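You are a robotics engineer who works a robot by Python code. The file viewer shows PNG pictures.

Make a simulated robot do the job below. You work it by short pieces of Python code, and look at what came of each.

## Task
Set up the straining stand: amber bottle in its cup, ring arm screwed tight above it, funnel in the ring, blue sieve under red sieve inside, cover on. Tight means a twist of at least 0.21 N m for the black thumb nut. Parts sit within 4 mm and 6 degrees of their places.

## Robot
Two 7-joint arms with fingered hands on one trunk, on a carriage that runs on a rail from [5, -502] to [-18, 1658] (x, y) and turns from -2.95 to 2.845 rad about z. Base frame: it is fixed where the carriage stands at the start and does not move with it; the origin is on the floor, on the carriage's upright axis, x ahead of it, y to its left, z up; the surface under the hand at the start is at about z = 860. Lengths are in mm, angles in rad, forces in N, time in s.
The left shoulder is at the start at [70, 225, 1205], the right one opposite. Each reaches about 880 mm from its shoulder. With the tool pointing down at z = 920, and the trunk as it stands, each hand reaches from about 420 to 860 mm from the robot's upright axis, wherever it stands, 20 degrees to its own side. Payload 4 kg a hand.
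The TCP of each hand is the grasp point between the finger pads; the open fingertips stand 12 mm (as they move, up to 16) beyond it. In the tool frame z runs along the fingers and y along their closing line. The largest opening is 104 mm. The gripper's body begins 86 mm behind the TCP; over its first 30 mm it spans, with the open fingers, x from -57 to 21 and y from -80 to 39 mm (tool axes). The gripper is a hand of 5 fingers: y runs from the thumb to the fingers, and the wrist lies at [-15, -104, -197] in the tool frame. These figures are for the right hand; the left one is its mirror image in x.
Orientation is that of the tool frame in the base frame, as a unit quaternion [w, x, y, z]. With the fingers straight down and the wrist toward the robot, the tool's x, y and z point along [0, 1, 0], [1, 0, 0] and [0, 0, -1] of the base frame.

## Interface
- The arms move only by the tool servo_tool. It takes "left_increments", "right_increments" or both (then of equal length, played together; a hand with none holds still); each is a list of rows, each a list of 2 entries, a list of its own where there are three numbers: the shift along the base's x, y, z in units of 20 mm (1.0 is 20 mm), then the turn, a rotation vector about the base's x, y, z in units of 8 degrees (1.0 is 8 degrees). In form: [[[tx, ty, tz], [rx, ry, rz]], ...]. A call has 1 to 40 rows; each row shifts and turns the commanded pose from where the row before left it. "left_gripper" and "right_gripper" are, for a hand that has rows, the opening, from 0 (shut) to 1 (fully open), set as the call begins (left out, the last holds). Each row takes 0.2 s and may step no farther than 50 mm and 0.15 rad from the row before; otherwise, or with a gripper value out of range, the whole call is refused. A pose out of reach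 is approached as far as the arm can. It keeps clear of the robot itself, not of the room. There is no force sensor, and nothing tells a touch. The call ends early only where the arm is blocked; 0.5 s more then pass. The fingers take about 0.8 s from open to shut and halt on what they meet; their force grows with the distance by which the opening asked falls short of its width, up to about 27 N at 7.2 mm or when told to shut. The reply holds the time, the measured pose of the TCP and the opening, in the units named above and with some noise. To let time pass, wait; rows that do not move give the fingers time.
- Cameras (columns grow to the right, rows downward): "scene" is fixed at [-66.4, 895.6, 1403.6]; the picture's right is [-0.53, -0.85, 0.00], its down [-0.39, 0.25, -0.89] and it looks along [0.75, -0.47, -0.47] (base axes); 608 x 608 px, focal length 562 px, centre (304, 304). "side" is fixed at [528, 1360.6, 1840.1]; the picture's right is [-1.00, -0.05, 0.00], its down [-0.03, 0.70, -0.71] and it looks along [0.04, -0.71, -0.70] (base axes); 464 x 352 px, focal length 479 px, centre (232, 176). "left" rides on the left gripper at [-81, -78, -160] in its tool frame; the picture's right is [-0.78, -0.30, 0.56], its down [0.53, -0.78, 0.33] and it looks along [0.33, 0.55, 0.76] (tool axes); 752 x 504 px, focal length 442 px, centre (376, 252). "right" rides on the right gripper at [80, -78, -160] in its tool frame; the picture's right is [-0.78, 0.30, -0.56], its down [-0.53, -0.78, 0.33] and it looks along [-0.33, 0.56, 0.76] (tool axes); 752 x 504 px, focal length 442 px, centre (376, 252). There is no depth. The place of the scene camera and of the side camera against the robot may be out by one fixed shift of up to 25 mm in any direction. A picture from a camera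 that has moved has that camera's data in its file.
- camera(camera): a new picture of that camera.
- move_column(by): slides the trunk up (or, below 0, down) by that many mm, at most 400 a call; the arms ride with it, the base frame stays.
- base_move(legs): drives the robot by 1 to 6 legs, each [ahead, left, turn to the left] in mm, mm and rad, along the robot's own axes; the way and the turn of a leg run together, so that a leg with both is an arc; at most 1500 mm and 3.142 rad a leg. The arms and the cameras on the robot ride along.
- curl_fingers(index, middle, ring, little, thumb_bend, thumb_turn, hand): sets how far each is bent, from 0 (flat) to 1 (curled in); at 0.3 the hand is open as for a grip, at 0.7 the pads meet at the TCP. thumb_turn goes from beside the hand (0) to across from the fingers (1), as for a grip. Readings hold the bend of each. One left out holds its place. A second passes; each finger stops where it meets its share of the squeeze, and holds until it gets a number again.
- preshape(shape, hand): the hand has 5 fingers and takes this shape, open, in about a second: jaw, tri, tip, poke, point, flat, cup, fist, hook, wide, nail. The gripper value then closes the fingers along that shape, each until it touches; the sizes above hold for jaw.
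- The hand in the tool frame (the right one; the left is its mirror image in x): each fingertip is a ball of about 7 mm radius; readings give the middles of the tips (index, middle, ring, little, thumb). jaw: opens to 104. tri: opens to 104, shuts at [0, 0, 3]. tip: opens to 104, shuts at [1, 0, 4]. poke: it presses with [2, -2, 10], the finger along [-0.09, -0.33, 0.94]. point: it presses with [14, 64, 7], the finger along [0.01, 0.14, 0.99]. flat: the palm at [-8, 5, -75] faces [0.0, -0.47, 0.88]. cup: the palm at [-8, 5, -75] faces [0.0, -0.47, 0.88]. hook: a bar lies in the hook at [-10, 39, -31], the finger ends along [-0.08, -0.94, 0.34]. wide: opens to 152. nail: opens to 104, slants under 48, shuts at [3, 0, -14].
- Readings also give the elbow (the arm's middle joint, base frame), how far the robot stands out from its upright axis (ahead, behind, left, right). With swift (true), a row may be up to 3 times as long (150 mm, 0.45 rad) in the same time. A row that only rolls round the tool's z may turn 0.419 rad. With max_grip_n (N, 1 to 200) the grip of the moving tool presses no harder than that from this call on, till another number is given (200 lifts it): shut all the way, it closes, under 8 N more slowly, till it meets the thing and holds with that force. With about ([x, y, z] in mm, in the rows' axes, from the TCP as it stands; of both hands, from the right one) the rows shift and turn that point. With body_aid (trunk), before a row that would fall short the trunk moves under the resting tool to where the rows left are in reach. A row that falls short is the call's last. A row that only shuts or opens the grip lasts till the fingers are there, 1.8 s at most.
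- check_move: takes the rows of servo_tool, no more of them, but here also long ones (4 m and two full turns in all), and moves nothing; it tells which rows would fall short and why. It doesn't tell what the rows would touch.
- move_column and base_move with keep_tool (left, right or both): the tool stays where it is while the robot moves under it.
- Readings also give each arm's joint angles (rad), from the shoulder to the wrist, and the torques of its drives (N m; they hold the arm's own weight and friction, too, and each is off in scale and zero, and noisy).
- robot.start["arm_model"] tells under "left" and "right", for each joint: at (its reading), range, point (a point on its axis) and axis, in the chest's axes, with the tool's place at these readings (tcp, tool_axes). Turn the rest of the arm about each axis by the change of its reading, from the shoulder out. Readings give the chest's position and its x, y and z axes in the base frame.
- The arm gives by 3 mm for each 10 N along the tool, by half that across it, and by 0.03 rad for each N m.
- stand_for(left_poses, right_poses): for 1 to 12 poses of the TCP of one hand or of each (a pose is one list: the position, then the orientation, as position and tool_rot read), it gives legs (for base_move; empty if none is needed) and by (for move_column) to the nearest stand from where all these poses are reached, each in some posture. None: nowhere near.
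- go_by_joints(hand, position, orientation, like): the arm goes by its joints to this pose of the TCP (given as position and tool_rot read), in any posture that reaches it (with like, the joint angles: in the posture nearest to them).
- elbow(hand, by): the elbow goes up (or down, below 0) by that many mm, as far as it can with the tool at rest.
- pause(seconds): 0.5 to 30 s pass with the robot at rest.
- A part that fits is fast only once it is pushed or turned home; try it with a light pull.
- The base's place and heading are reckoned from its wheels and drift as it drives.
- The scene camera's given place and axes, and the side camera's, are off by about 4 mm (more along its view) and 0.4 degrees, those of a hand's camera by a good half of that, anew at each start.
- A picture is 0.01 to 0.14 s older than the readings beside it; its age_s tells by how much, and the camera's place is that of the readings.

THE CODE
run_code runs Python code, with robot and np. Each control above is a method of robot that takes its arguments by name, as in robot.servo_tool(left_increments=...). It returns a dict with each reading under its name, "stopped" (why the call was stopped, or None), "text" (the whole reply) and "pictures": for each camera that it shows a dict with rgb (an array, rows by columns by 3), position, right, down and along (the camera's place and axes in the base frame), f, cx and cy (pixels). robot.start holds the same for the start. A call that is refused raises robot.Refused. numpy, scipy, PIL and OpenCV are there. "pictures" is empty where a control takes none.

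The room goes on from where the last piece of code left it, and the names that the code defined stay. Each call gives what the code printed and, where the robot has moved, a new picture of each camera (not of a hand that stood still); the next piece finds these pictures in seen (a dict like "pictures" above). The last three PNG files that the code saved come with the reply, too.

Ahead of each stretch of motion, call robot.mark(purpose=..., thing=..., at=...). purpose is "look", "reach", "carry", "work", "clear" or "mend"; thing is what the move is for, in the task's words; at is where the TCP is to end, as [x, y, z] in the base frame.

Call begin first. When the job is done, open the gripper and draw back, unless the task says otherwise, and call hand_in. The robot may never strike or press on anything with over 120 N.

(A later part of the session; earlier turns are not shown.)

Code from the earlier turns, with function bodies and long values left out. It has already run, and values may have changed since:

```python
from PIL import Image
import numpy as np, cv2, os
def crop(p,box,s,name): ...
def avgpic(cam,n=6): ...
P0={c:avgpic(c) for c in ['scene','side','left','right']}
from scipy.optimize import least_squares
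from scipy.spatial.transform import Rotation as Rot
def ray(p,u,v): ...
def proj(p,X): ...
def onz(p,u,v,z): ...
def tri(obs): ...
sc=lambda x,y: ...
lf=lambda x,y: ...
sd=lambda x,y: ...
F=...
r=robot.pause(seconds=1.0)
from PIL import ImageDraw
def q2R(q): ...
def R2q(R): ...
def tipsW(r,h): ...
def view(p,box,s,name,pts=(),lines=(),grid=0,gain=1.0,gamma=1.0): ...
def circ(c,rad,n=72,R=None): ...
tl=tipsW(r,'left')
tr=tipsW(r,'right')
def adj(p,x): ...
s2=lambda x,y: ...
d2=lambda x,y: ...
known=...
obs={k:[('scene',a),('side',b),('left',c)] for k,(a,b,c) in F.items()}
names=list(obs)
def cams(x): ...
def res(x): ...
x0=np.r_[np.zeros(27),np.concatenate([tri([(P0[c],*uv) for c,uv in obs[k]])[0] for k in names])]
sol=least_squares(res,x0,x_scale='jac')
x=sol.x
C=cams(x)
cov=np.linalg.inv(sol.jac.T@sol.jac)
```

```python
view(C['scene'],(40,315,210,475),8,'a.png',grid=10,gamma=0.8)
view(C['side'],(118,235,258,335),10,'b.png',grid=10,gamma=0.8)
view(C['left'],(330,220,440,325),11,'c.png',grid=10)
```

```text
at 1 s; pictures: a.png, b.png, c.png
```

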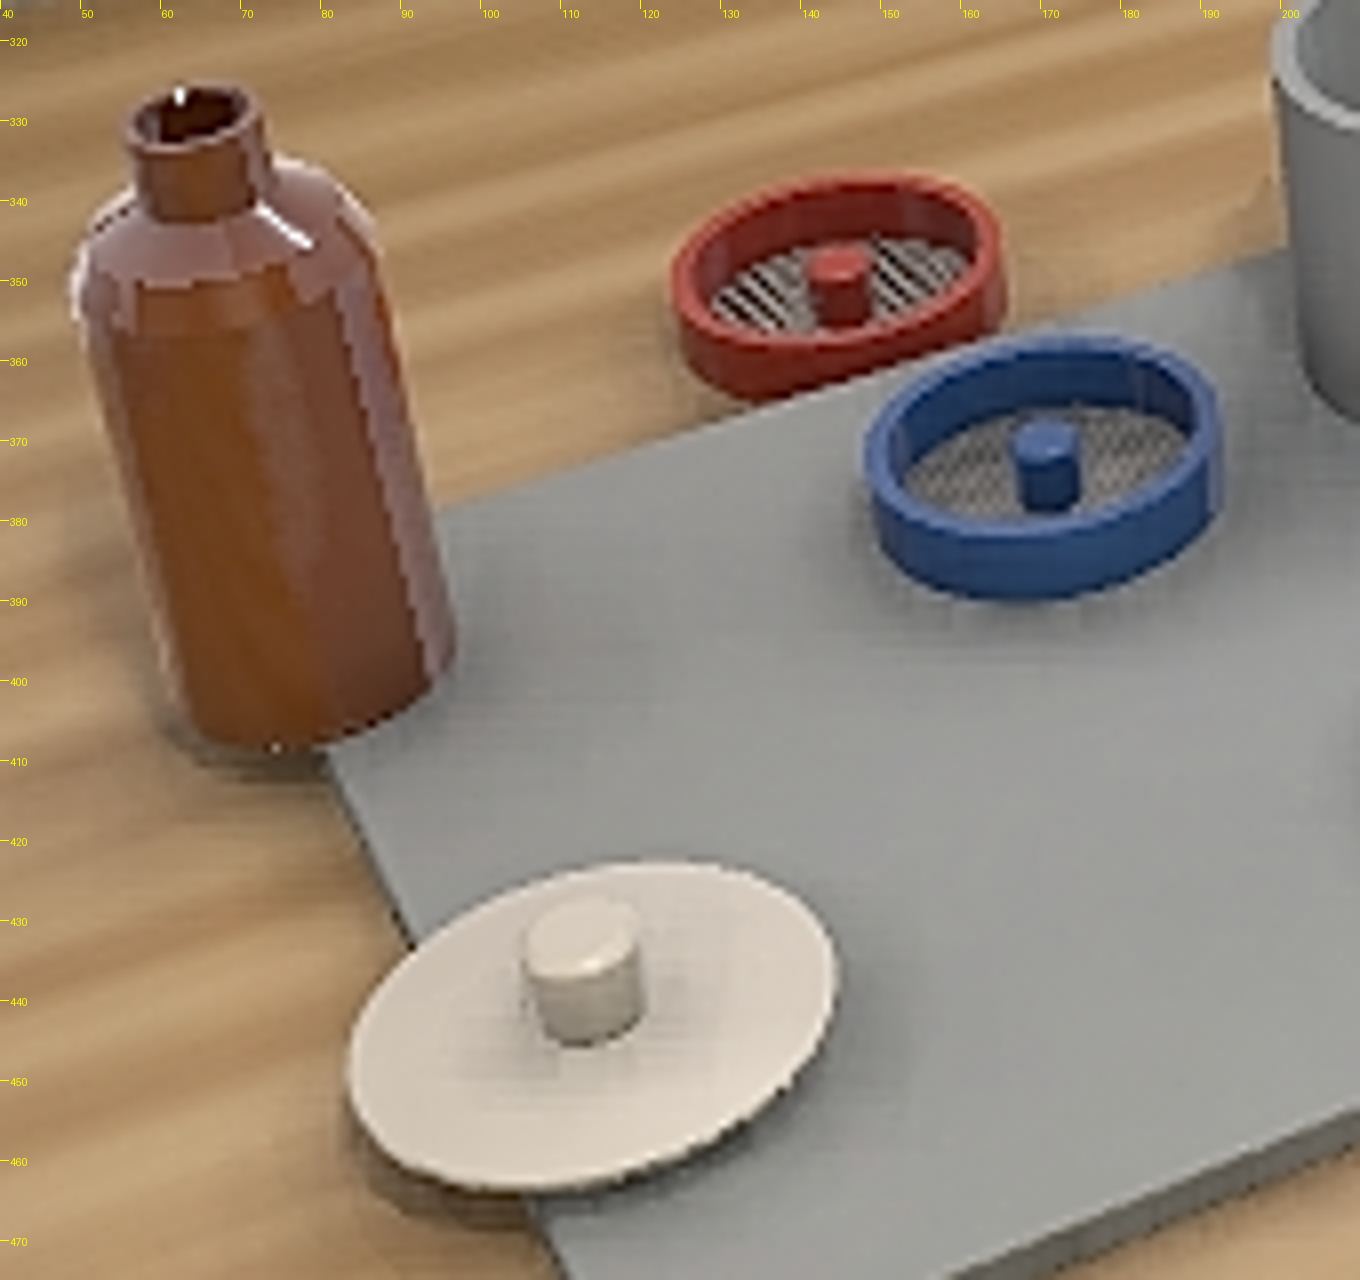

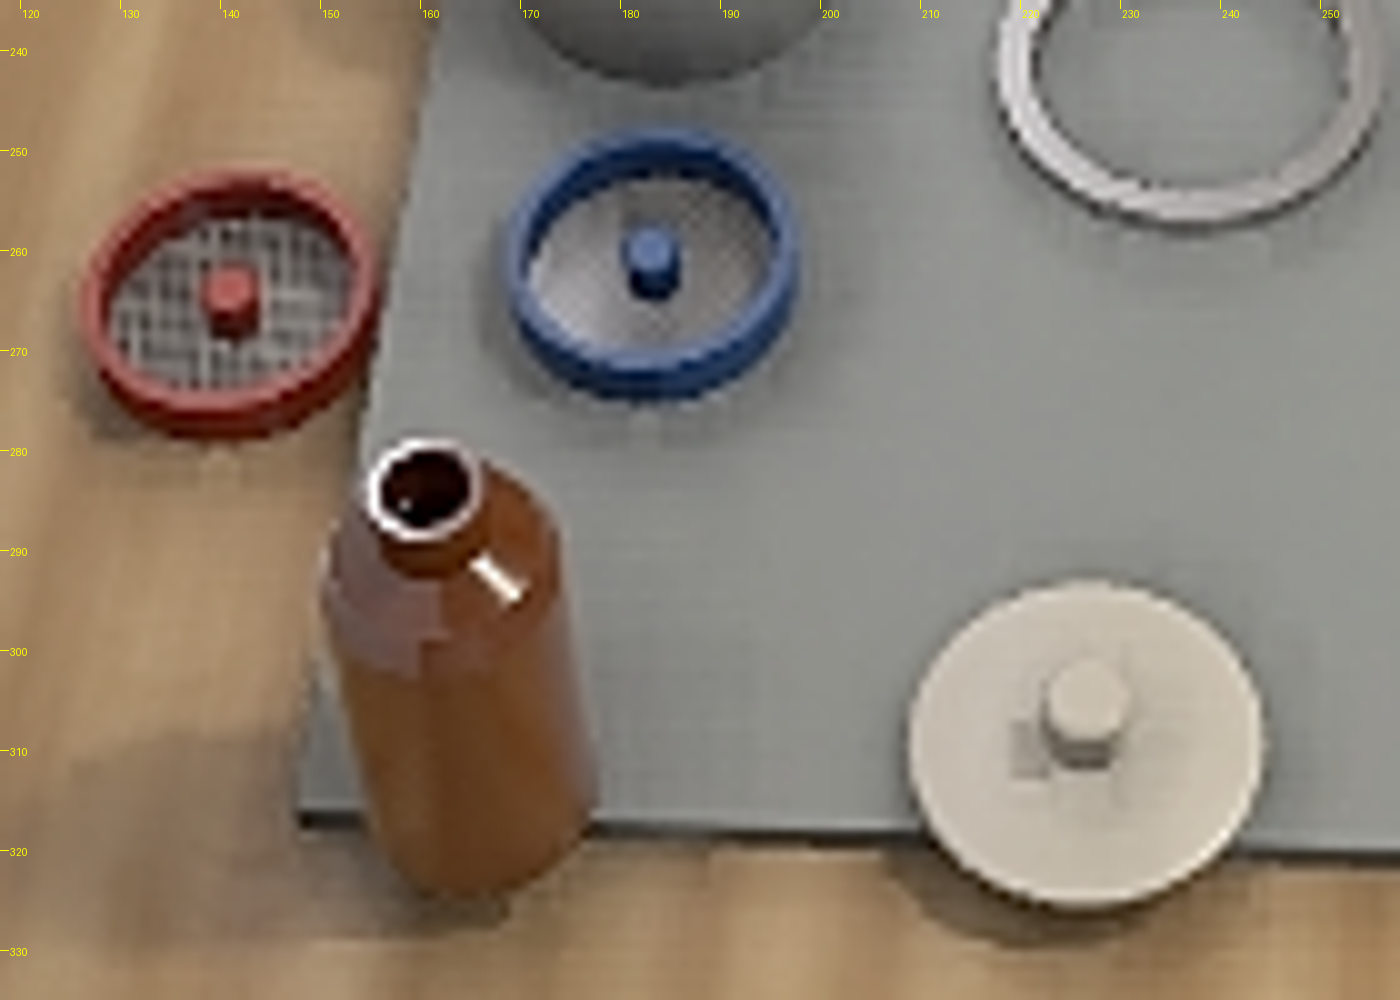

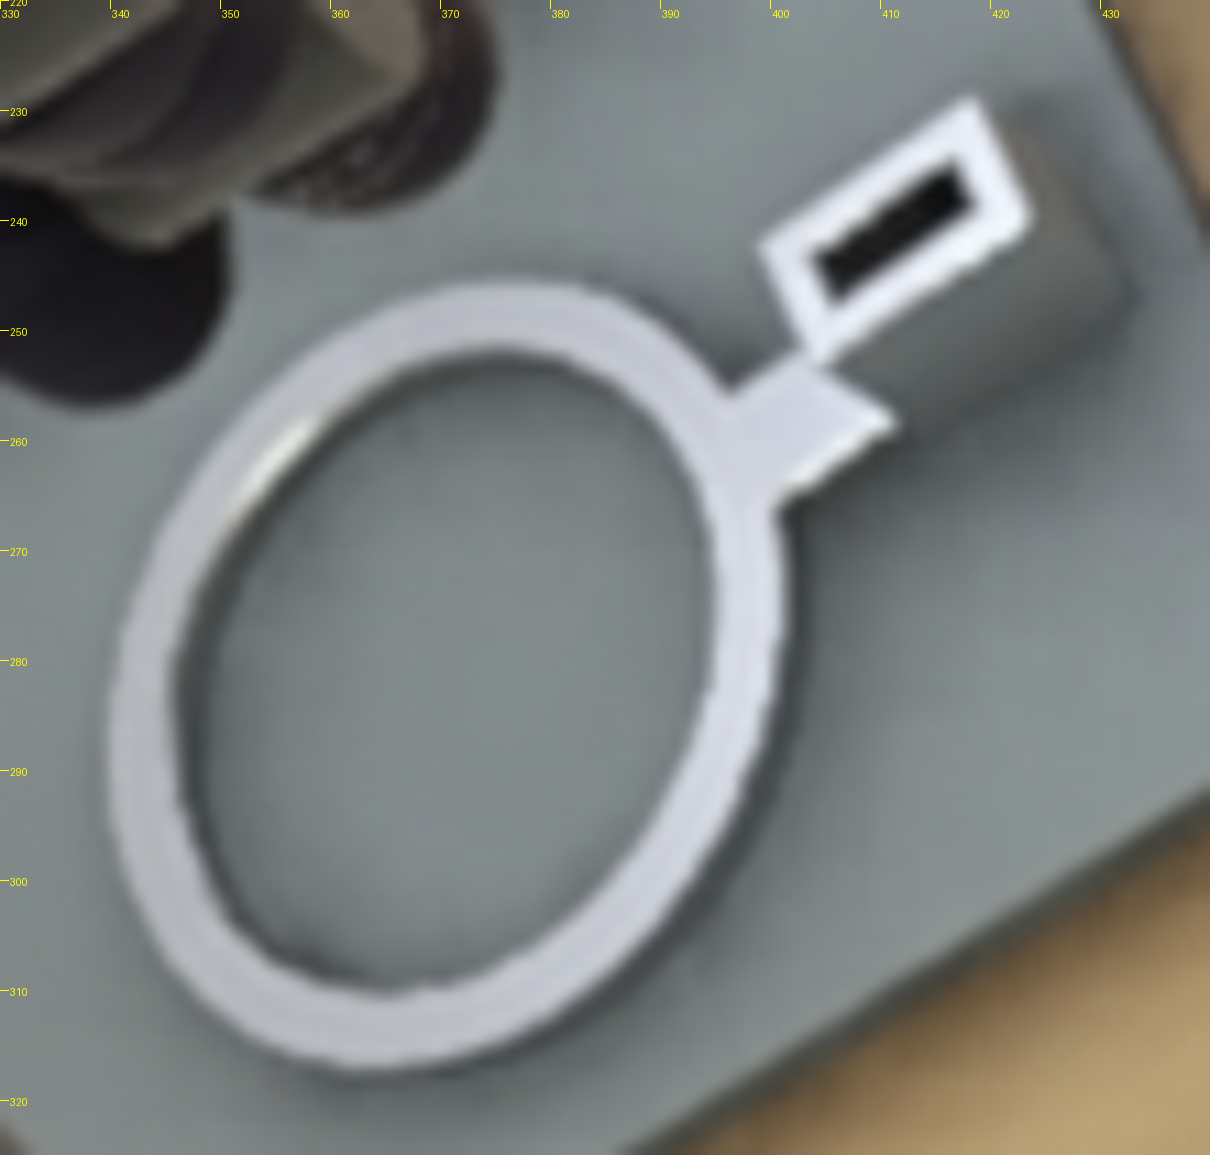

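```python
def fitcirc(obs,c0,r0,fixz=None):
    # obs: list of (pic,[uv...]) points on the rim of a level circle
    def f(x):
        z=x[2] if fixz is None else fixz
        out=[]
        for p,uvs in obs:
            P=proj(p,circ([x[0],x[1],z],x[3],720))
            for uv in uvs:
                d=np.linalg.norm(P-uv,axis=1); i=d.argmin(); i=min(i,719)
                t=P[i+1]-P[i]; t/=np.linalg.norm(t); e=np.array(uv)-P[i]
                out.append(t[0]*e[1]-t[1]*e[0])
        if fixz is not None: out.append(x[2]-fixz)
        return np.array(out)
    s=least_squares(f,[*c0,r0],diff_step=1e-4)
    return s.x.round(1),np.sqrt(np.mean(s.fun**2)).round(2)
A=lambda L:[(40+x/8,315+y/8) for x,y in L]
B=lambda L:[(118+x/10,235+y/10) for x,y in L]
Lf=lambda L:[(330+x/11,220+y/11) for x,y in L]
sce,sid,lef=C['scene'],C['side'],C['left']
print('bottle mouth',tri([(sce,*A([(192,117)])[0]),(sid,*B([(424,489)])[0])]))
print('mouth',fitcirc([(sce,A([(124,128),(260,103),(205,80),(175,155)])),(sid,B([(367,493),(481,483),(428,437),(420,541)]))],[680,780,980],12))
print('bottle base',fitcirc([(sce,A([(185,722),(270,755),(380,730),(455,660)])),(sid,B([(385,865),(470,902),(560,860),(597,800)]))],[680,780,870],27))
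print('red knob',tri([(sce,*A([(838,263)])[0]),(sid,*B([(231,286)])[0])]))
print('blue knob',tri([(sce,*A([(1046,441)])[0]),(sid,*B([(651,249)])[0])]))
print('cover knob',tri([(sce,*A([(581,938)])[0]),(sid,*B([(1087,700)])[0])]))
print('red rim',fitcirc([(sce,A([(670,282),(1003,235),(870,171),(790,349)])),(sid,B([(81,305),(378,265),(245,165),(215,409)]))],[770,660,875],35))
print('blue rim',fitcirc([(sce,A([(864,458),(1224,415),(1080,333),(1000,536)])),(sid,B([(504,260),(800,240),(660,127),(645,373)]))],[670,660,885],35))
print('blue rim in',fitcirc([(sce,A([(888,455),(1202,415),(1075,348),(1005,521)])),(sid,B([(525,260),(780,240),(660,142),(645,355)]))],[670,660,885],35))
print('blue base',fitcirc([(sce,A([(880,540),(1020,602),(1150,577),(1215,520)])),(sid,B([(540,360),(645,405),(760,360)]))],[670,660,870],35))
print('blue knob',fitcirc([(sce,A([(1013,445),(1079,437),(1049,421),(1043,462)])),(sid,B([(622,251),(679,247),(652,225),(650,274)]))],[670,660,885],7))
print('cover',fitcirc([(sce,A([(348,1070),(838,980),(660,861),(530,1189)])),(sid,B([(908,745),(1265,735),(1088,579),(1085,906)]))],[560,770,880],40))
print('cover knob',fitcirc([(sce,A([(523,948),(639,928),(592,897),(570,979)])),(sid,B([(1043,702),(1131,698),(1088,658),(1086,742)]))],[560,770,890],10))
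print('ring out',fitcirc([(lef,Lf([(107,745),(500,279),(787,600),(375,1070),(200,470),(660,930)])),(sce,[sc(124,1045),sc(490,1018),sc(320,918),sc(290,1143)]),(sid,[sd(698,1050),sd(1015,1050),sd(855,1172)])],[555,588,875],45))
print('ring in',fitcirc([(lef,Lf([(170,720),(495,350),(716,600),(385,998),(620,868)])),(sce,[sc(160,1040),sc(457,1020),sc(320,946),sc(295,1118)]),(sid,[sd(728,1050),sd(985,1050),sd(855,1148)])],[555,588,875],38))
for nm,L in [('block',[(757,243),(973,95),(1033,217),(819,367)]),('slot',[(806,257),(954,155),(979,207),(833,307)])]:
    print(nm,[onz(lef,*uv,898).round(1) for uv in Lf(L)])
print('bar',[onz(lef,*uv,875).round(1) for uv in Lf([(730,398),(778,508),(900,424)])])
L2=lambda L:[(330+x/6,10+y/6) for x,y in L]
print('fun rim',fitcirc([(lef,L2([(106,515),(320,292),(399,380),(185,605),(200,350)])),(sce,[sc(283,365),sc(522,350),sc(405,307),sc(395,410)]),(sid,[sd(153,535),sd(396,510),sd(280,437),sd(262,610)])],[754,448,962],38))
print('fun flange',fitcirc([(lef,L2([(162,620),(280,712),(504,480),(440,362)])),(sce,[sc(268,450),sc(545,435),sc(400,505)]),(sid,[sd(143,600),sd(420,585),sd(270,685)])],[754,448,925],45))
print('cup out',fitcirc([(lef,[lf(729,660),lf(850,550),lf(935,620),lf(815,735)]),(sce,[sc(867,760),sc(1086,760),sc(975,703),sc(975,820)]),(sid,[sd(823,530),sd(1010,530),sd(917,466),sd(917,595)])],[543,369,893],32))
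print('cup in',fitcirc([(lef,[lf(744,660),lf(848,564),lf(917,622),lf(817,719)]),(sce,[sc(880,760),sc(1072,760),sc(975,715),sc(975,808)]),(sid,[sd(837,530),sd(996,530),sd(917,478),sd(917,583)])],[543,369,893],28))
print('pot',fitcirc([(sce,[sc(50,585),sc(349,565),sc(210,503),sc(190,648)]),(sid,[sd(289,820),sd(578,805),sd(440,703),sd(425,921)])],[670,540,940],45))
print('nut top',fitcirc([(C['right'],[(152/12,70/12),(634/12,195/12),(450/12,283/12),(250/12,215/12),(560/12,55/12)]),(lef,L2([(922,350),(1000,277),(1045,310),(965,385)]))],[734,309,876],15))
print('nut low',fitcirc([(C['right'],[(185/12,235/12),(480/12,385/12),(620/12,320/12),(300/12,335/12)]),(lef,L2([(985,412),(1055,350)]))],[734,309,866],15))
view(sce,(322,222,362,272),24,'a.png',grid=5)
view(lef,(392,14,452,84),18,'b.png',grid=5)
view(sid,(200,116,230,146),30,'c.png',grid=5)
```

```text
bottle mouth (array([705.548, 798.052, 991.917]), [[-0.3, 0.3], [-0.0, -0.2]])
mouth (array([705.6, 797.7, 991.8,  11.9]), np.float64(0.39))
bottle base (array([706.1, 797.8, 868.8,  25.8]), np.float64(0.25))
red knob (array([785.82 , 668.676, 874.794]), [[-0.0, -0.0], [0.0, 0.1]])
blue knob (array([683.663, 658.586, 883.559]), [[-0.2, 0.2], [0.0, -0.1]])
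cover knob (array([570.37 , 781.855, 893.623]), [[-0.4, 0.4], [-0.0, -0.3]])
red rim (array([786. , 668.5, 875.9,  35.6]), np.float64(0.16))
blue rim (array([683.4, 658.6, 886. ,  35.7]), np.float64(0.33))
blue rim in (array([683.3, 658.5, 885.8,  30.9]), np.float64(0.28))
blue base (array([683.4, 658.5, 869.2,  34.7]), np.float64(0.2))
blue knob (array([683.9, 658.4, 883.3,   6.8]), np.float64(0.18))
cover (array([570.7, 781.5, 876.3,  40.3]), np.float64(0.23))
cover knob (array([570.6, 781.5, 893.7,   9.8]), np.float64(0.36))
ring out (array([555.1, 589.1, 877.4,  49.6]), np.float64(0.22))
ring in (array([554.9, 589.3, 876.9,  40. ]), np.float64(0.57))
block [array([564.9, 522.8, 898. ]), array([564.9, 492.5, 898. ]), array([546.8, 492.2, 898. ]), array([546.1, 521.8, 898. ])]
slot [array([559.5, 518.1, 898. ]), array([559.6, 497.4, 898. ]), array([551.9, 497.3, 898. ]), array([551.8, 517.5, 898. ])]
bar [array([565. , 541.9, 875. ]), array([548.3, 541.5, 875. ]), array([548.7, 523.7, 875. ])]
fun rim (array([753.3, 448.5, 963.8,  39.4]), np.float64(0.26))
fun flange (array([753.1, 448.1, 932.5,  46.4]), np.float64(0.29))
cup out (array([543.3, 369.1, 893.7,  32.7]), np.float64(0.3))
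cup in (array([543.5, 369.2, 893.6,  27.6]), np.float64(0.53))
pot (array([689.6, 553.1, 943.4,  44.8]), np.float64(0.24))
nut top (array([734.4, 308.8, 874.9,  14.1]), np.float64(0.25))
nut low (array([734.6, 309. , 864.4,  13.8]), np.float64(0.07))
at 1 s; pictures: a.png, b.png, c.png
```

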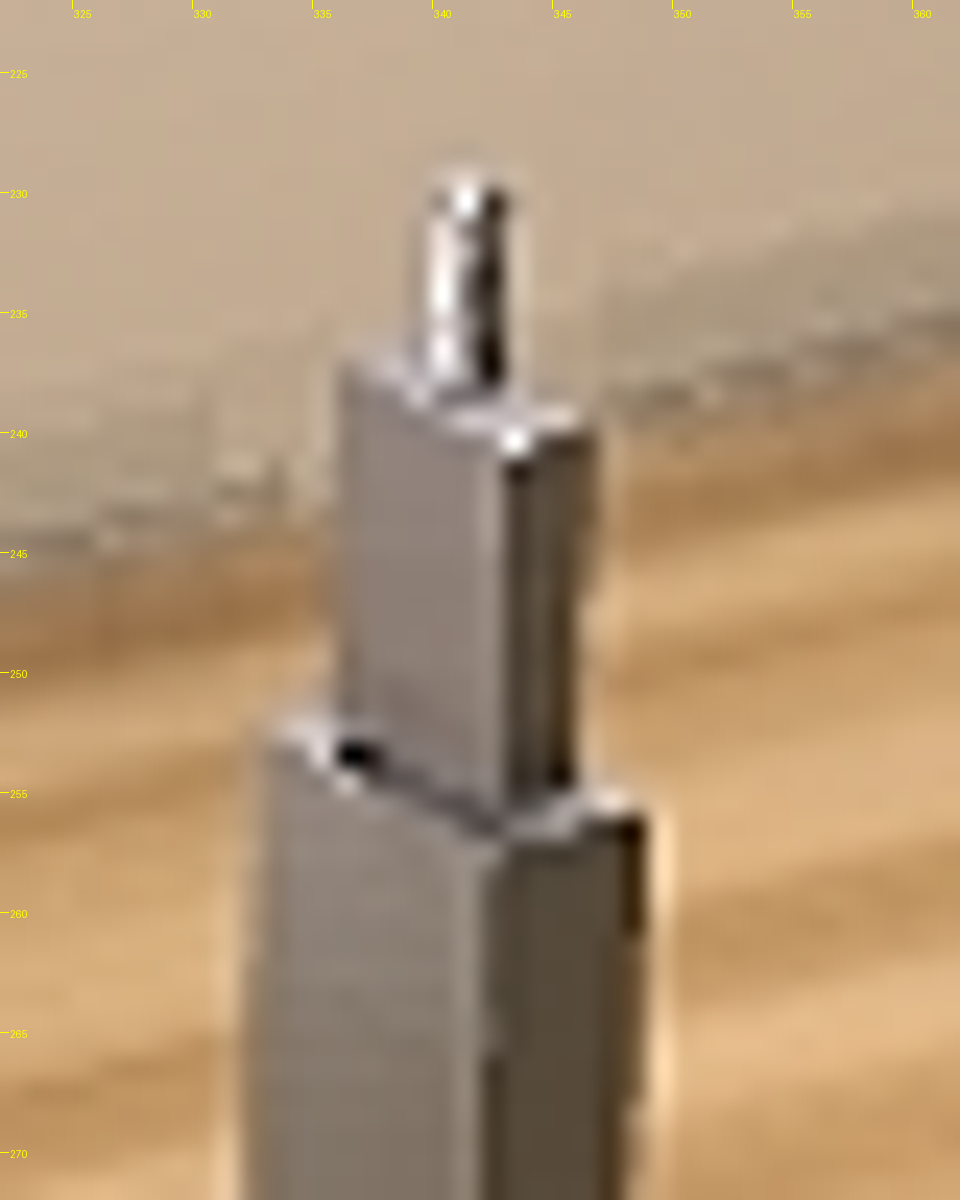

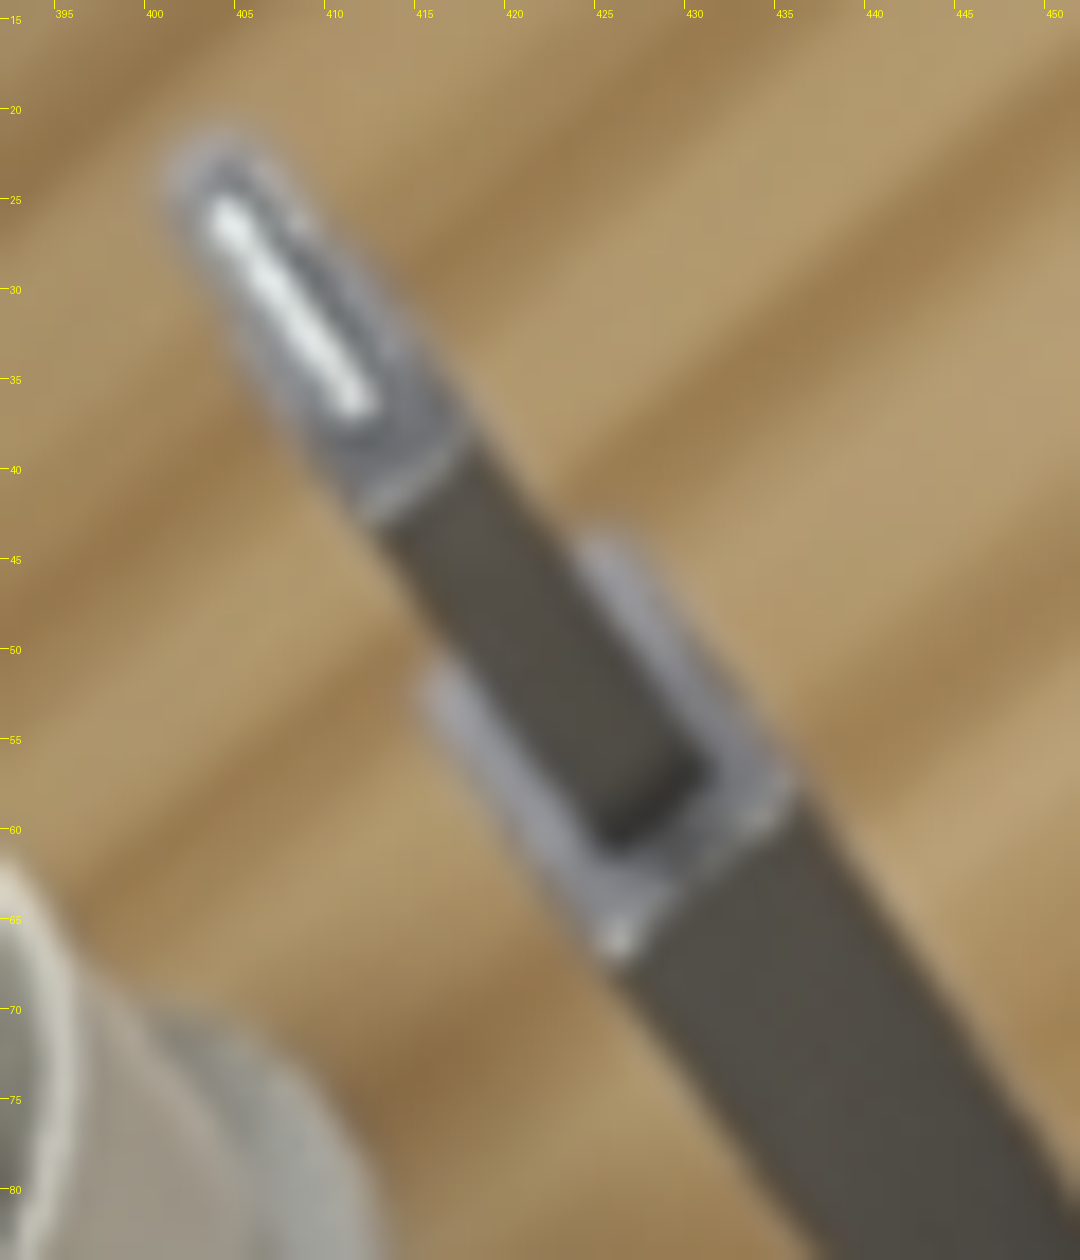

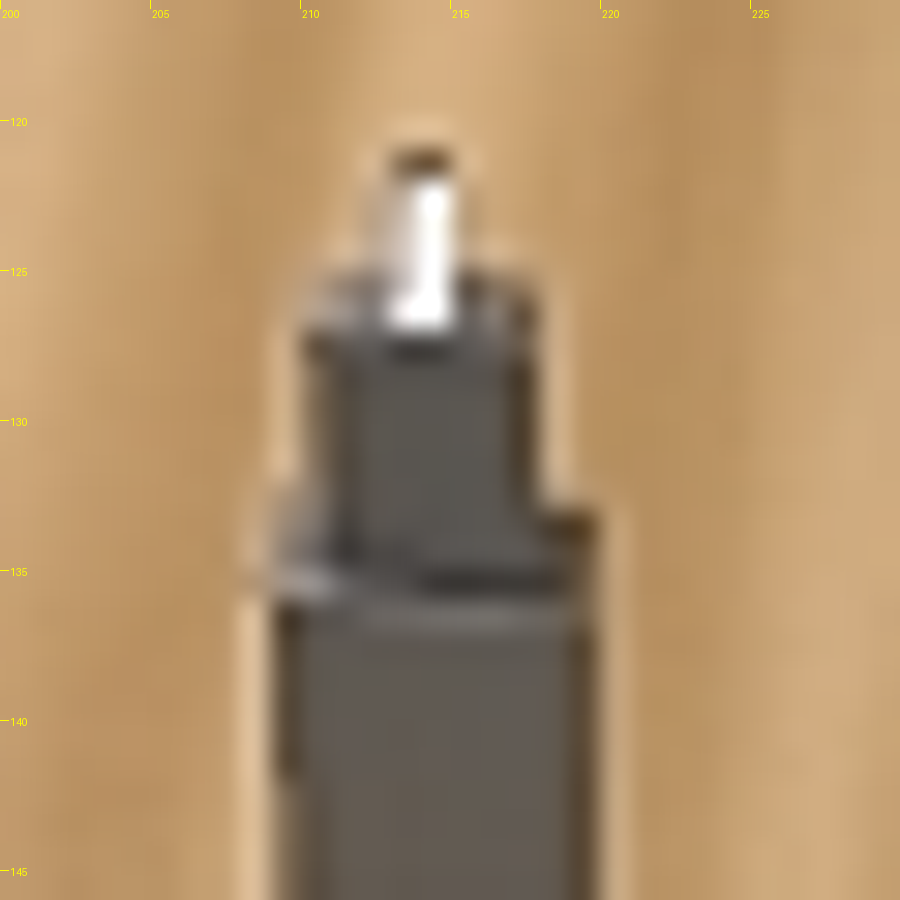

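```python
a=lambda x,y:(322+x/24,222+y/24); b=lambda x,y:(392+x/18,14+y/18); c=lambda x,y:(200+x/30,116+y/30)
for nm,o in {'ten -x+y':[(sce,*a(513,445)),(lef,*b(372,528)),(sid,*c(535,345))],
 'ten -x-y':[(sce,*a(600,422)),(lef,*b(478,433)),(sid,*c(535,275))],
 'ten +x+y':[(sce,*a(336,368)),(sid,*c(300,335))],
 'sh -x+y':[(sce,*a(482,852)),(lef,*b(612,972)),(sid,*c(597,625))],
 'sh -x-y':[(sce,*a(648,812)),(lef,*b(805,785)),(sid,*c(600,512))],
 'sh +x+y':[(sce,*a(255,740)),(lef,*b(410,690)),(sid,*c(265,600))],
 'stud':[(sce,*a(470,188)),(lef,*b(207,175)),(sid,*c(418,170))],
 'tab -x+y':[(sce,*sc(475,443)),(lef,*L2([(318,650)])[0]),(sid,*sd(460,552))],
 'tab -x-y':[(sce,*sc(511,432)),(lef,*L2([(362,612)])[0]),(sid,*sd(462,522))],
 'tab low':[(sce,*sc(475,480)),(lef,*L2([(352,685)])[0]),(sid,*sd(458,582))],
 'blk -x+y':[(sce,*sc(533,900)),(lef,*Lf([(819,367)])[0]),(sid,*sd(893,850))],
 'blk -x-y':[(sce,*sc(621,870)),(lef,*Lf([(1033,217)])[0]),(sid,*sd(893,777))],
 'blk +x+y':[(sce,*sc(498,873)),(lef,*Lf([(757,243)])[0]),(sid,*sd(836,848))],
 'blk +x-y':[(sce,*sc(588,842)),(lef,*Lf([(973,95)])[0]),(sid,*sd(840,775))],
 }.items(): print(nm,*tri(o))
view(sce,(232,262,296,338),16,'a.png',grid=5)
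view(lef,(338,50,424,138),14,'b.png',grid=5)
view(sce,(200,360,315,432),12,'c.png',grid=5)
```

```text
ten -x+y [ 615.011  374.101 1069.888] [[-0.5, 0.2], [0.3, 0.1], [0.1, -0.3]]
ten -x-y [ 615.112  366.894 1070.525] [[-0.5, -0.1], [0.5, -0.7], [0.2, 0.1]]
ten +x+y [ 635.5    373.341 1068.787] [[-0.1, 0.1], [0.0, -0.0]]
sh -x+y [ 610.54   377.832 1042.499] [[-0.0, 0.5], [-0.3, 0.7], [-0.1, -0.4]]
sh -x-y [ 610.896  364.196 1043.158] [[-0.2, -0.1], [0.4, 0.6], [-0.0, -0.2]]
sh +x+y [ 638.997  377.506 1042.281] [[-0.4, -0.6], [0.9, 0.5], [0.1, 0.1]]
stud [ 624.837  370.824 1084.861] [[-0.3, -0.1], [0.4, -0.2], [0.1, 0.0]]
tab -x+y [691.667 455.898 959.795] [[-0.0, 0.2], [-0.1, 0.0], [-0.0, -0.1]]
tab -x-y [691.827 443.255 960.5  ] [[-0.3, 0.1], [0.2, -0.5], [0.2, 0.1]]
tab low [692.999 455.83  945.793] [[-0.2, 0.4], [-0.1, -0.3], [0.1, -0.1]]
blk -x+y [546.692 522.365 897.009] [[-0.3, 0.6], [-0.1, 0.1], [-0.1, -0.4]]
blk -x-y [547.412 492.373 897.039] [[-0.0, -0.2], [0.1, -0.0], [0.0, 0.1]]
blk +x+y [565.086 523.061 896.715] [[-0.4, -0.1], [0.4, 0.3], [-0.0, -0.1]]
blk +x-y [565.052 492.558 896.995] [[-0.1, -0.5], [0.4, 0.2], [0.0, 0.2]]
at 1 s; pictures: a.png, b.png, c.png
```

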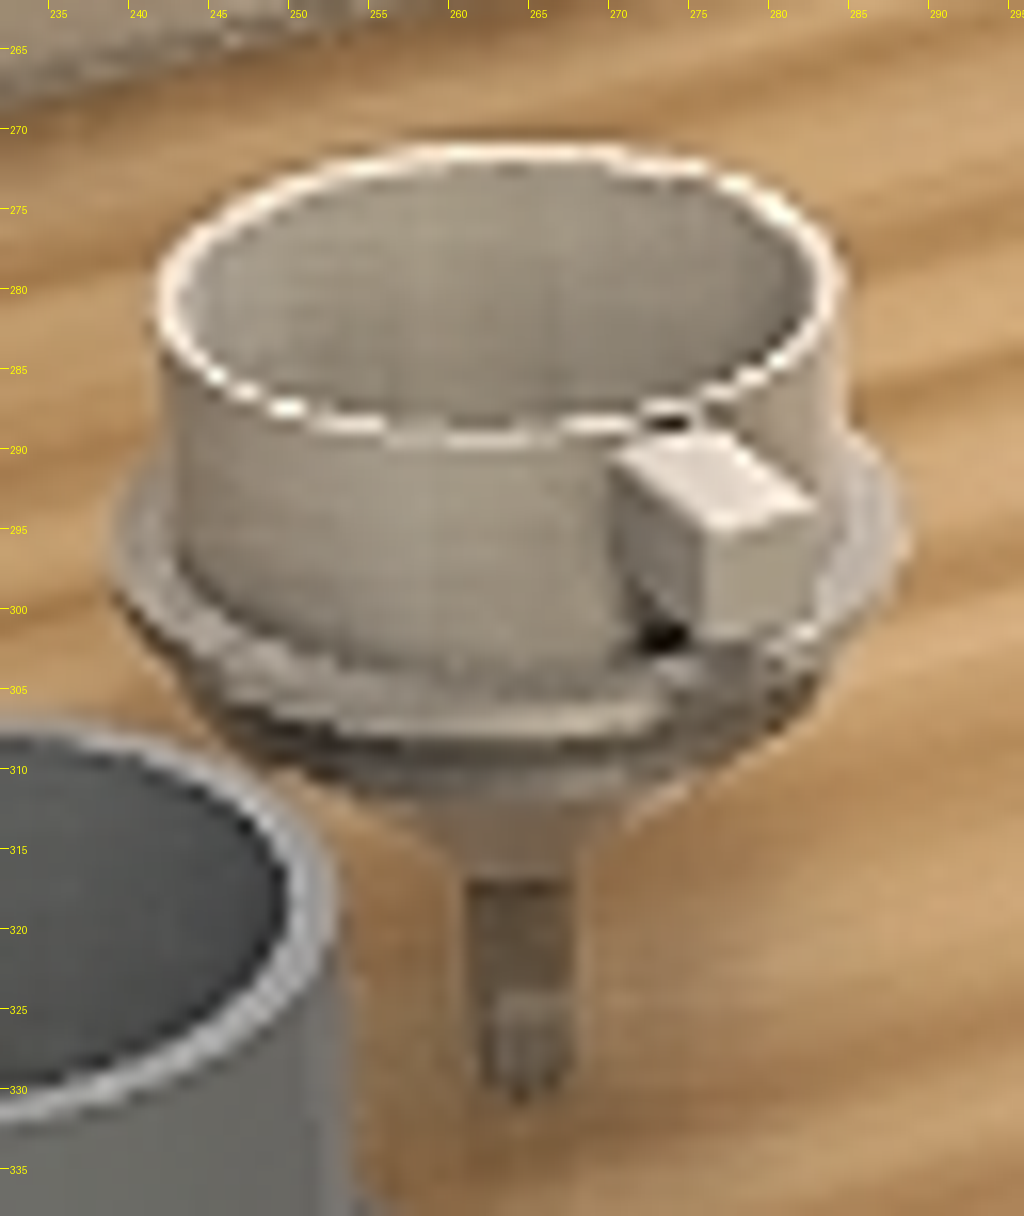

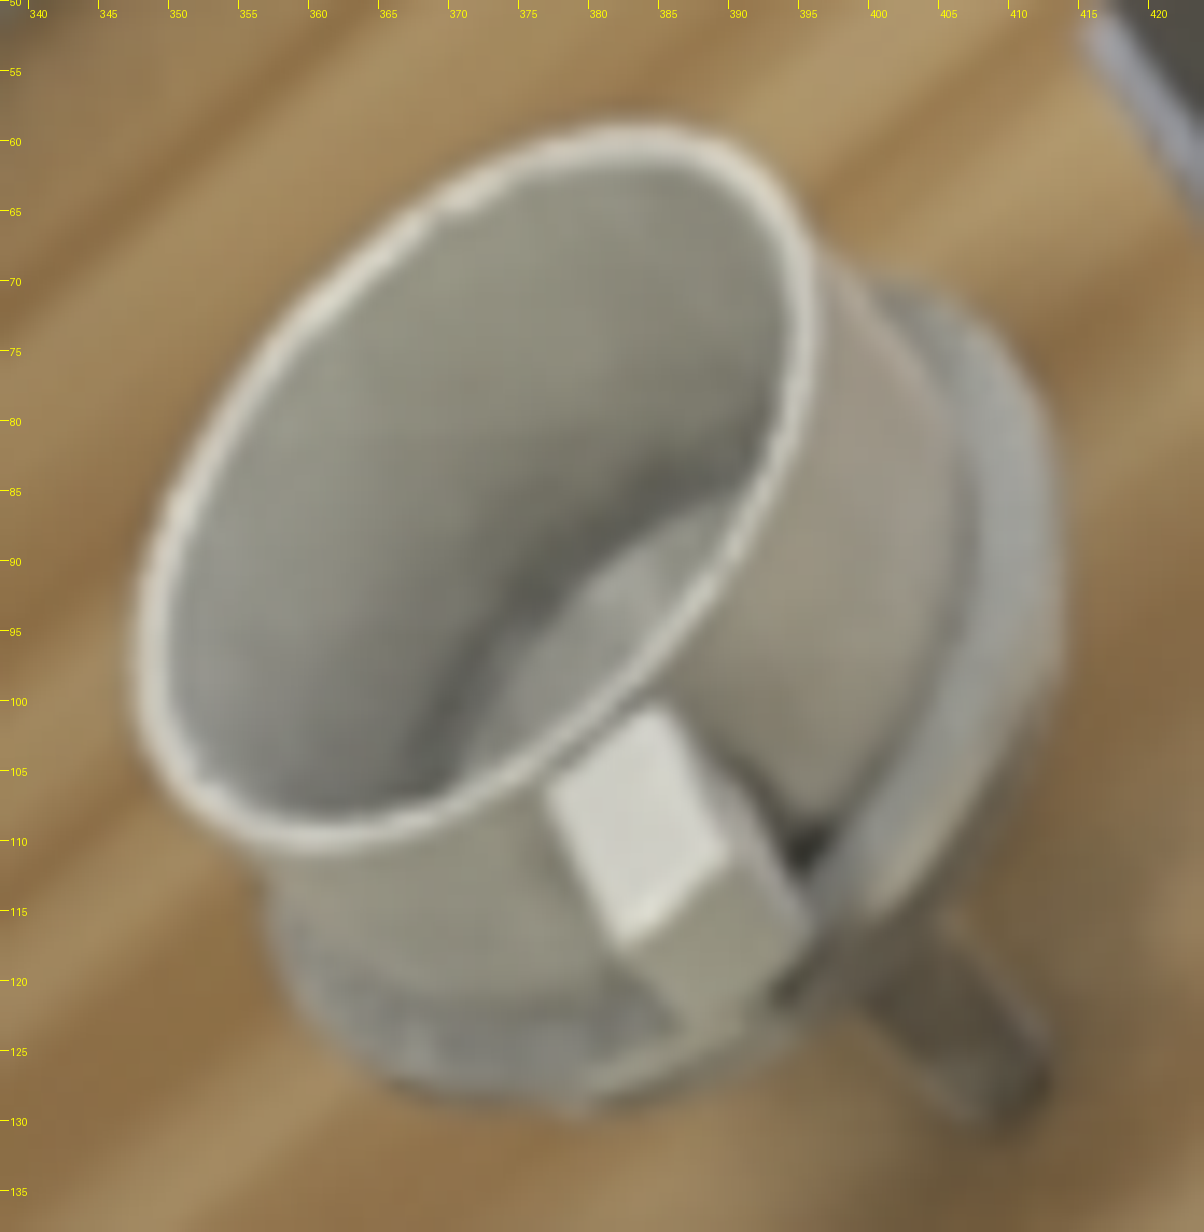

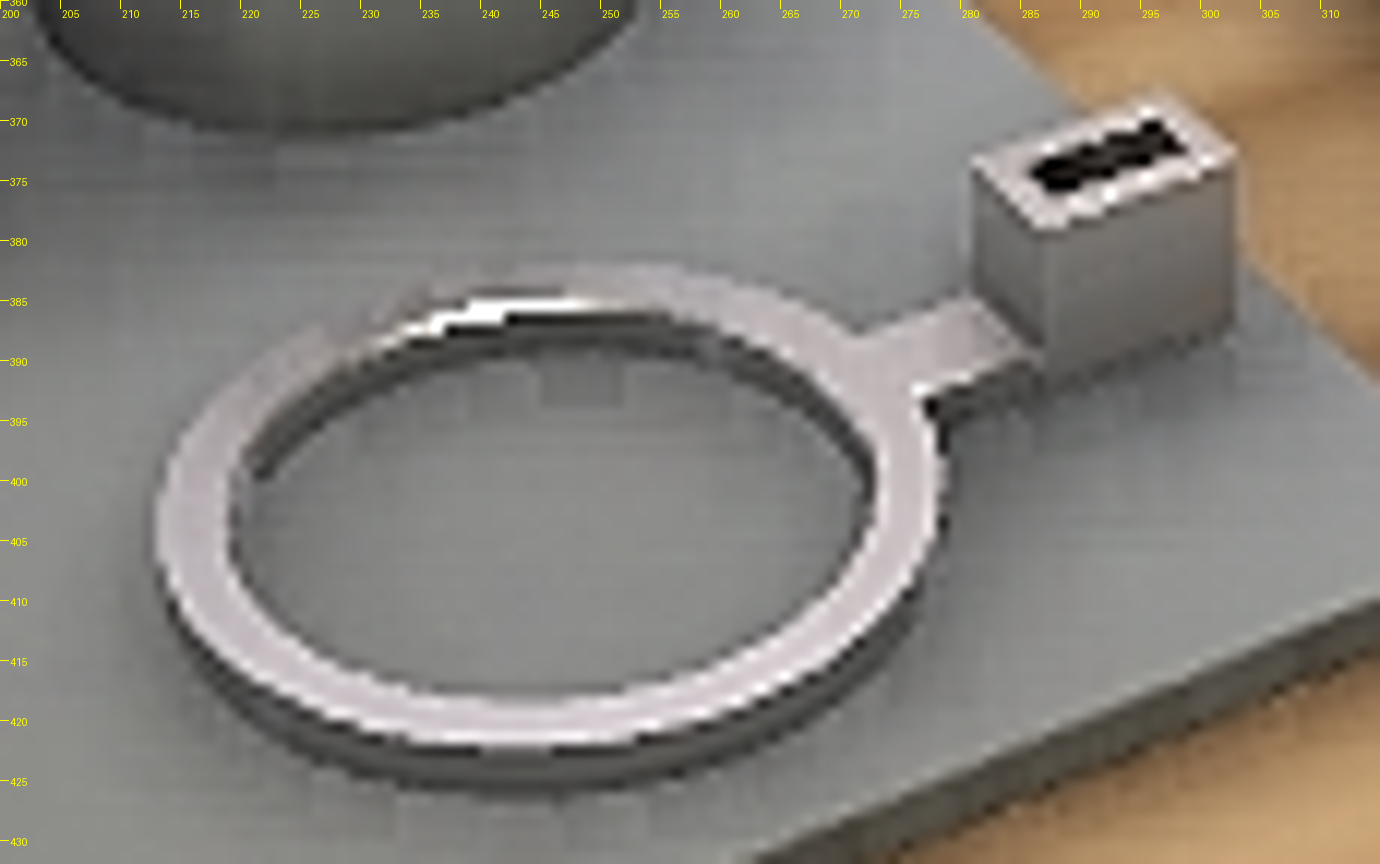

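```python
AM=robot.start['arm_model']
def fk(h,q,full=False):
    m=AM[h]; R=np.eye(3); t=np.zeros(3); pts=[];axs=[]
    for i in range(7):
        ax=np.array(m['axis'][i]); ax=ax/np.linalg.norm(ax); p=np.array(m['point'][i])
        pts.append(R@p+t); axs.append(R@ax)
        Ri=Rot.from_rotvec(ax*(q[i]-m['at'][i])).as_matrix()
        t=R@(p-Ri@p)+t; R=R@Ri
    P=R@np.array(m['tcp'])+t; Rt=R@np.array(m['tool_axes']).T
    return (P,Rt,np.array(pts),np.array(axs)) if full else (P,Rt)
RD=np.array([[0,1,0],[1,0,0],[0,0,-1.]]).T
def Rz(d): return Rot.from_euler('z',d,degrees=True).as_matrix()
def Ry(d): return Rot.from_euler('y',d,degrees=True).as_matrix()
def Rx(d): return Rot.from_euler('x',d,degrees=True).as_matrix()
def down(yaw): return Rz(yaw)@RD
def ik(h,P,R,q0,it=60):
    lo,hi=np.array(AM[h]['range']).T; q=np.array(q0,float)
    for k in range(it):
        p,Rt,pts,axs=fk(h,q,True)
        e=np.r_[(P-p)/300,Rot.from_matrix(R@Rt.T).as_rotvec()]
        J=np.vstack([np.cross(axs,p-pts).T/300,axs.T])
        n=np.linalg.norm(e)
        if n<1e-4 and k>3: break
        if n>0.3: e*=0.3/n
        mid=(lo+hi)/2; g=-((q-mid)/((hi-lo)/2))**5*0.1
        Ji=J.T@np.linalg.inv(J@J.T+1e-4*np.eye(6))
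        q=np.clip(q+Ji@e+(np.eye(7)-Ji@J)@g*(k<it-15),lo+0.03,hi-0.03)
    p,Rt=fk(h,q)
    return q,np.linalg.norm(P-p)+300*np.linalg.norm(Rot.from_matrix(R@Rt.T).as_rotvec())
def yawrange(h,P,by,bz=1205.6):
    Pc=np.array(P)-[0,by,bz]; out=[]
    q0=np.array(AM['right']['at']) if h=='right' else np.array(AM['right']['at'])*[1,1,1,1,1,1,1]
    best=None
    for s in ([AM[h]['at']]+[np.array(AM['right']['at'])*np.array(m) for m in ([1,1,1,1,1,1,1],[1,1,-1,1,-1,1,-1],[1,1,-1,1,-1,-1,-1],[1,1,1,1,-1,-1,-1])]):
        for y0 in (0,30,-30):
            q,e=ik(h,Pc,down(y0),s,100)
            if e<1: break
        if e>1: continue
        rr=[]
        for sg in (-1,1):
            qq=q.copy();y=y0
            while abs(y)<260:
                qq,e=ik(h,Pc,down(y+10*sg),qq,30)
                if e>2: break
                y+=10*sg
            rr.append(y)
        out.append(tuple(rr))
        if len(out)>=2: break
    return out
import time;t0=time.time()
for by in (400,480):
    print('base y',by)
    for h,nm,P in [('left','bottle',(706,798,950)),('left','cup',(543,369,955)),('left','red',(786,668,872)),('left','blue',(683,658,880)),('left','cover',(570,781,886)),('left','top',(543,369,1075)),('left','funnel',(753,448,950)),('right','funnel',(753,448,950)),('right','ringarm',(556,508,888)),('right','post',(625,371,1080)),('right','nut',(734,309,872))]:
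        print(' ',h,nm,yawrange(h,P,by))
print(time.time()-t0)
```

```text
base y 400
  left bottle [(-60, 100), (0, 100)]
  left cup [(-180, 110), (-60, 120)]
  left red [(-30, 50), (0, 50)]
  left blue [(-90, 110), (-20, 110)]
  left cover [(-170, 150), (-10, 260)]
  left top [(-160, 100), (-60, 100)]
  left funnel [(-60, 50), (-20, 50)]
  right funnel [(-20, 30), (-20, 30)]
  right ringarm [(-60, 60), (-60, 60)]
  right post [(-90, 40), (-90, 40)]
  right nut [(-60, 30), (-60, 30)]
base y 480
  left bottle [(-70, 110), (-10, 110)]
  left cup [(-160, 70), (-60, 70)]
  left red [(-40, 50), (-10, 50)]
  left blue [(-100, 100), (-30, 100)]
  left cover [(-190, 70), (-20, 260)]
  left top [(-150, 70), (-60, 70)]
  left funnel [(-50, 30), (-30, 30)]
  right funnel [(-50, 30), (-50, 30)]
  right ringarm [(-130, 60), (-130, 60)]
  right post [(-100, 40), (-100, 40)]
  right nut [(-70, 20), (-70, 20)]
5.080371856689453
at 1 s; pictures: none, as the robot has not moved
```

```python
def sweep(h,P,by,q0,y0,bz=1205.6,step=20,lim=200):
    Pc=np.array(P)-[0,by,bz]
    q,e=ik(h,Pc,down(y0),q0,100)
    out={}
    if e>2: print('no start',e); return
    out[y0]=q
    for sg in (-1,1):
        qq=q.copy();y=y0
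        while abs(y)<lim:
            y+=10*sg
            qq,e=ik(h,Pc,down(y),qq,40)
            if e>2: out[y]=np.r_[qq,e]; break
            if y%step==0: out[y]=qq.copy()
    for y in sorted(out):
        print(y,out[y].round(2),'elbow',(fk(h,out[y][:7],True)[2][3]+[0,by,bz]).round(0))
qr=np.array(AM['right']['at']); ql=np.array(AM['left']['at'])
print('right post, start posture'); sweep('right',(625,371,1080),440,qr,0)
qf=qr.copy(); qf[4]+=np.pi; qf[5]*=-1; qf[6]+=np.pi
print('right post, flipped'); sweep('right',(625,371,1080),440,qf,0)
print('left post'); sweep('left',(625,371,1080),440,ql,0)
```

```text
right post, start posture
-110 [ 1.9  -0.16 -2.21  0.67 -1.17  1.98 -0.6   9.48] elbow [ 388.  286. 1303.]
-100 [ 1.9  -0.08 -2.05  0.83 -1.37  1.98 -0.66] elbow [ 392.  261. 1305.]
-80 [ 1.89  0.04 -1.91  1.08 -1.6   1.91 -0.84] elbow [ 395.  220. 1307.]
-60 [ 1.88  0.16 -1.82  1.3  -1.77  1.81 -1.05] elbow [ 394.  181. 1304.]
-40 [ 1.83  0.28 -1.73  1.47 -1.93  1.7  -1.3 ] elbow [ 392.  140. 1289.]
-20 [ 1.76  0.4  -1.61  1.59 -2.04  1.58 -1.61] elbow [ 386.  102. 1264.]
0 [ 1.69  0.49 -1.51  1.65 -2.05  1.42 -1.96] elbow [ 377.   72. 1242.]
20 [ 1.69  0.57 -1.52  1.64 -1.91  1.2  -2.35] elbow [ 366.   50. 1242.]
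40 [ 1.67  0.6  -1.5   1.57 -1.68  1.08 -2.83] elbow [ 361.   40. 1235.]
50 [ 1.63  0.59 -1.44  1.51 -1.57  1.09 -2.97 38.97] elbow [ 363.   42. 1225.]
right post, flipped
-110 [ 1.9  -0.16 -2.19  0.67  1.96 -1.98  2.54 11.77] elbow [ 389.  285. 1302.]
-100 [ 1.9  -0.08 -2.05  0.83  1.77 -1.98  2.48] elbow [ 393.  261. 1305.]
-80 [ 1.84  0.06 -1.81  1.08  1.44 -1.97  2.3 ] elbow [ 400.  215. 1291.]
-60 [ 1.81  0.17 -1.71  1.3   1.27 -1.88  2.07] elbow [ 400.  176. 1282.]
-40 [ 1.75  0.29 -1.61  1.47  1.12 -1.78  1.8 ] elbow [ 396.  138. 1264.]
-20 [ 1.71  0.4  -1.54  1.59  1.05 -1.62  1.51] elbow [ 388.  102. 1250.]
0 [ 1.67  0.49 -1.49  1.65  1.07 -1.43  1.17] elbow [ 377.   72. 1237.]
20 [ 1.64  0.56 -1.45  1.64  1.2  -1.24  0.78] elbow [ 367.   51. 1228.]
40 [ 1.6   0.59 -1.4   1.57  1.41 -1.14  0.31] elbow [ 363.   42. 1217.]
60 [ 1.55  0.56 -1.32  1.43  1.64 -1.17 -0.2 ] elbow [ 368.   50. 1204.]
80 [ 1.52  0.49 -1.25  1.25  1.82 -1.32 -0.66] elbow [ 379.   72. 1196.]
100 [ 1.52  0.37 -1.21  1.02  1.93 -1.53 -1.06] elbow [ 393.  108. 1197.]
120 [ 1.56  0.23 -1.22  0.75  1.97 -1.77 -1.46] elbow [ 406.  157. 1210.]
140 [ 1.65  0.02 -1.37  0.36  2.01 -1.98 -1.93 11.88] elbow [ 409.  228. 1235.]
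left post
-130 [  1.74  -0.37  -1.07   0.06   1.72  -1.88  -1.92 118.09] elbow [ 374.  525. 1268.]
-120 [ 1.61 -0.21 -1.03  0.28  1.72 -1.76 -1.52] elbow [ 398.  577. 1230.]
-100 [ 1.48  0.01 -1.    0.8   1.64 -1.55 -0.97] elbow [ 410.  651. 1184.]
-80 [ 1.41  0.11 -1.    1.08  1.47 -1.41 -0.52] elbow [ 407.  685. 1162.]
-60 [ 1.38  0.16 -1.01  1.26  1.24 -1.36 -0.07] elbow [ 404.  701. 1151.]
-40 [ 1.36  0.15 -1.02  1.38  1.   -1.42  0.35] elbow [ 403.  699. 1144.]
-20 [ 1.34  0.09 -1.01  1.42  0.77 -1.57  0.71] elbow [ 403.  679. 1138.]
0 [ 1.32 -0.01 -0.99  1.38  0.55 -1.77  0.99] elbow [ 402.  646. 1131.]
20 [ 1.52 -0.02 -1.27  1.27  0.76 -1.81  1.44] elbow [ 409.  638. 1194.]
40 [ 1.65 -0.12 -1.44  1.08  0.94 -1.88  1.76] elbow [ 404.  605. 1233.]
60 [ 1.69 -0.26 -1.52  0.81  1.05 -1.97  1.97] elbow [ 391.  559. 1246.]
80 [ 1.74 -0.37 -1.72  0.38  1.29 -1.98  2.1  78.4 ] elbow [ 376.  523. 1255.]
at 1 s; pictures: none, as the robot has not moved
```

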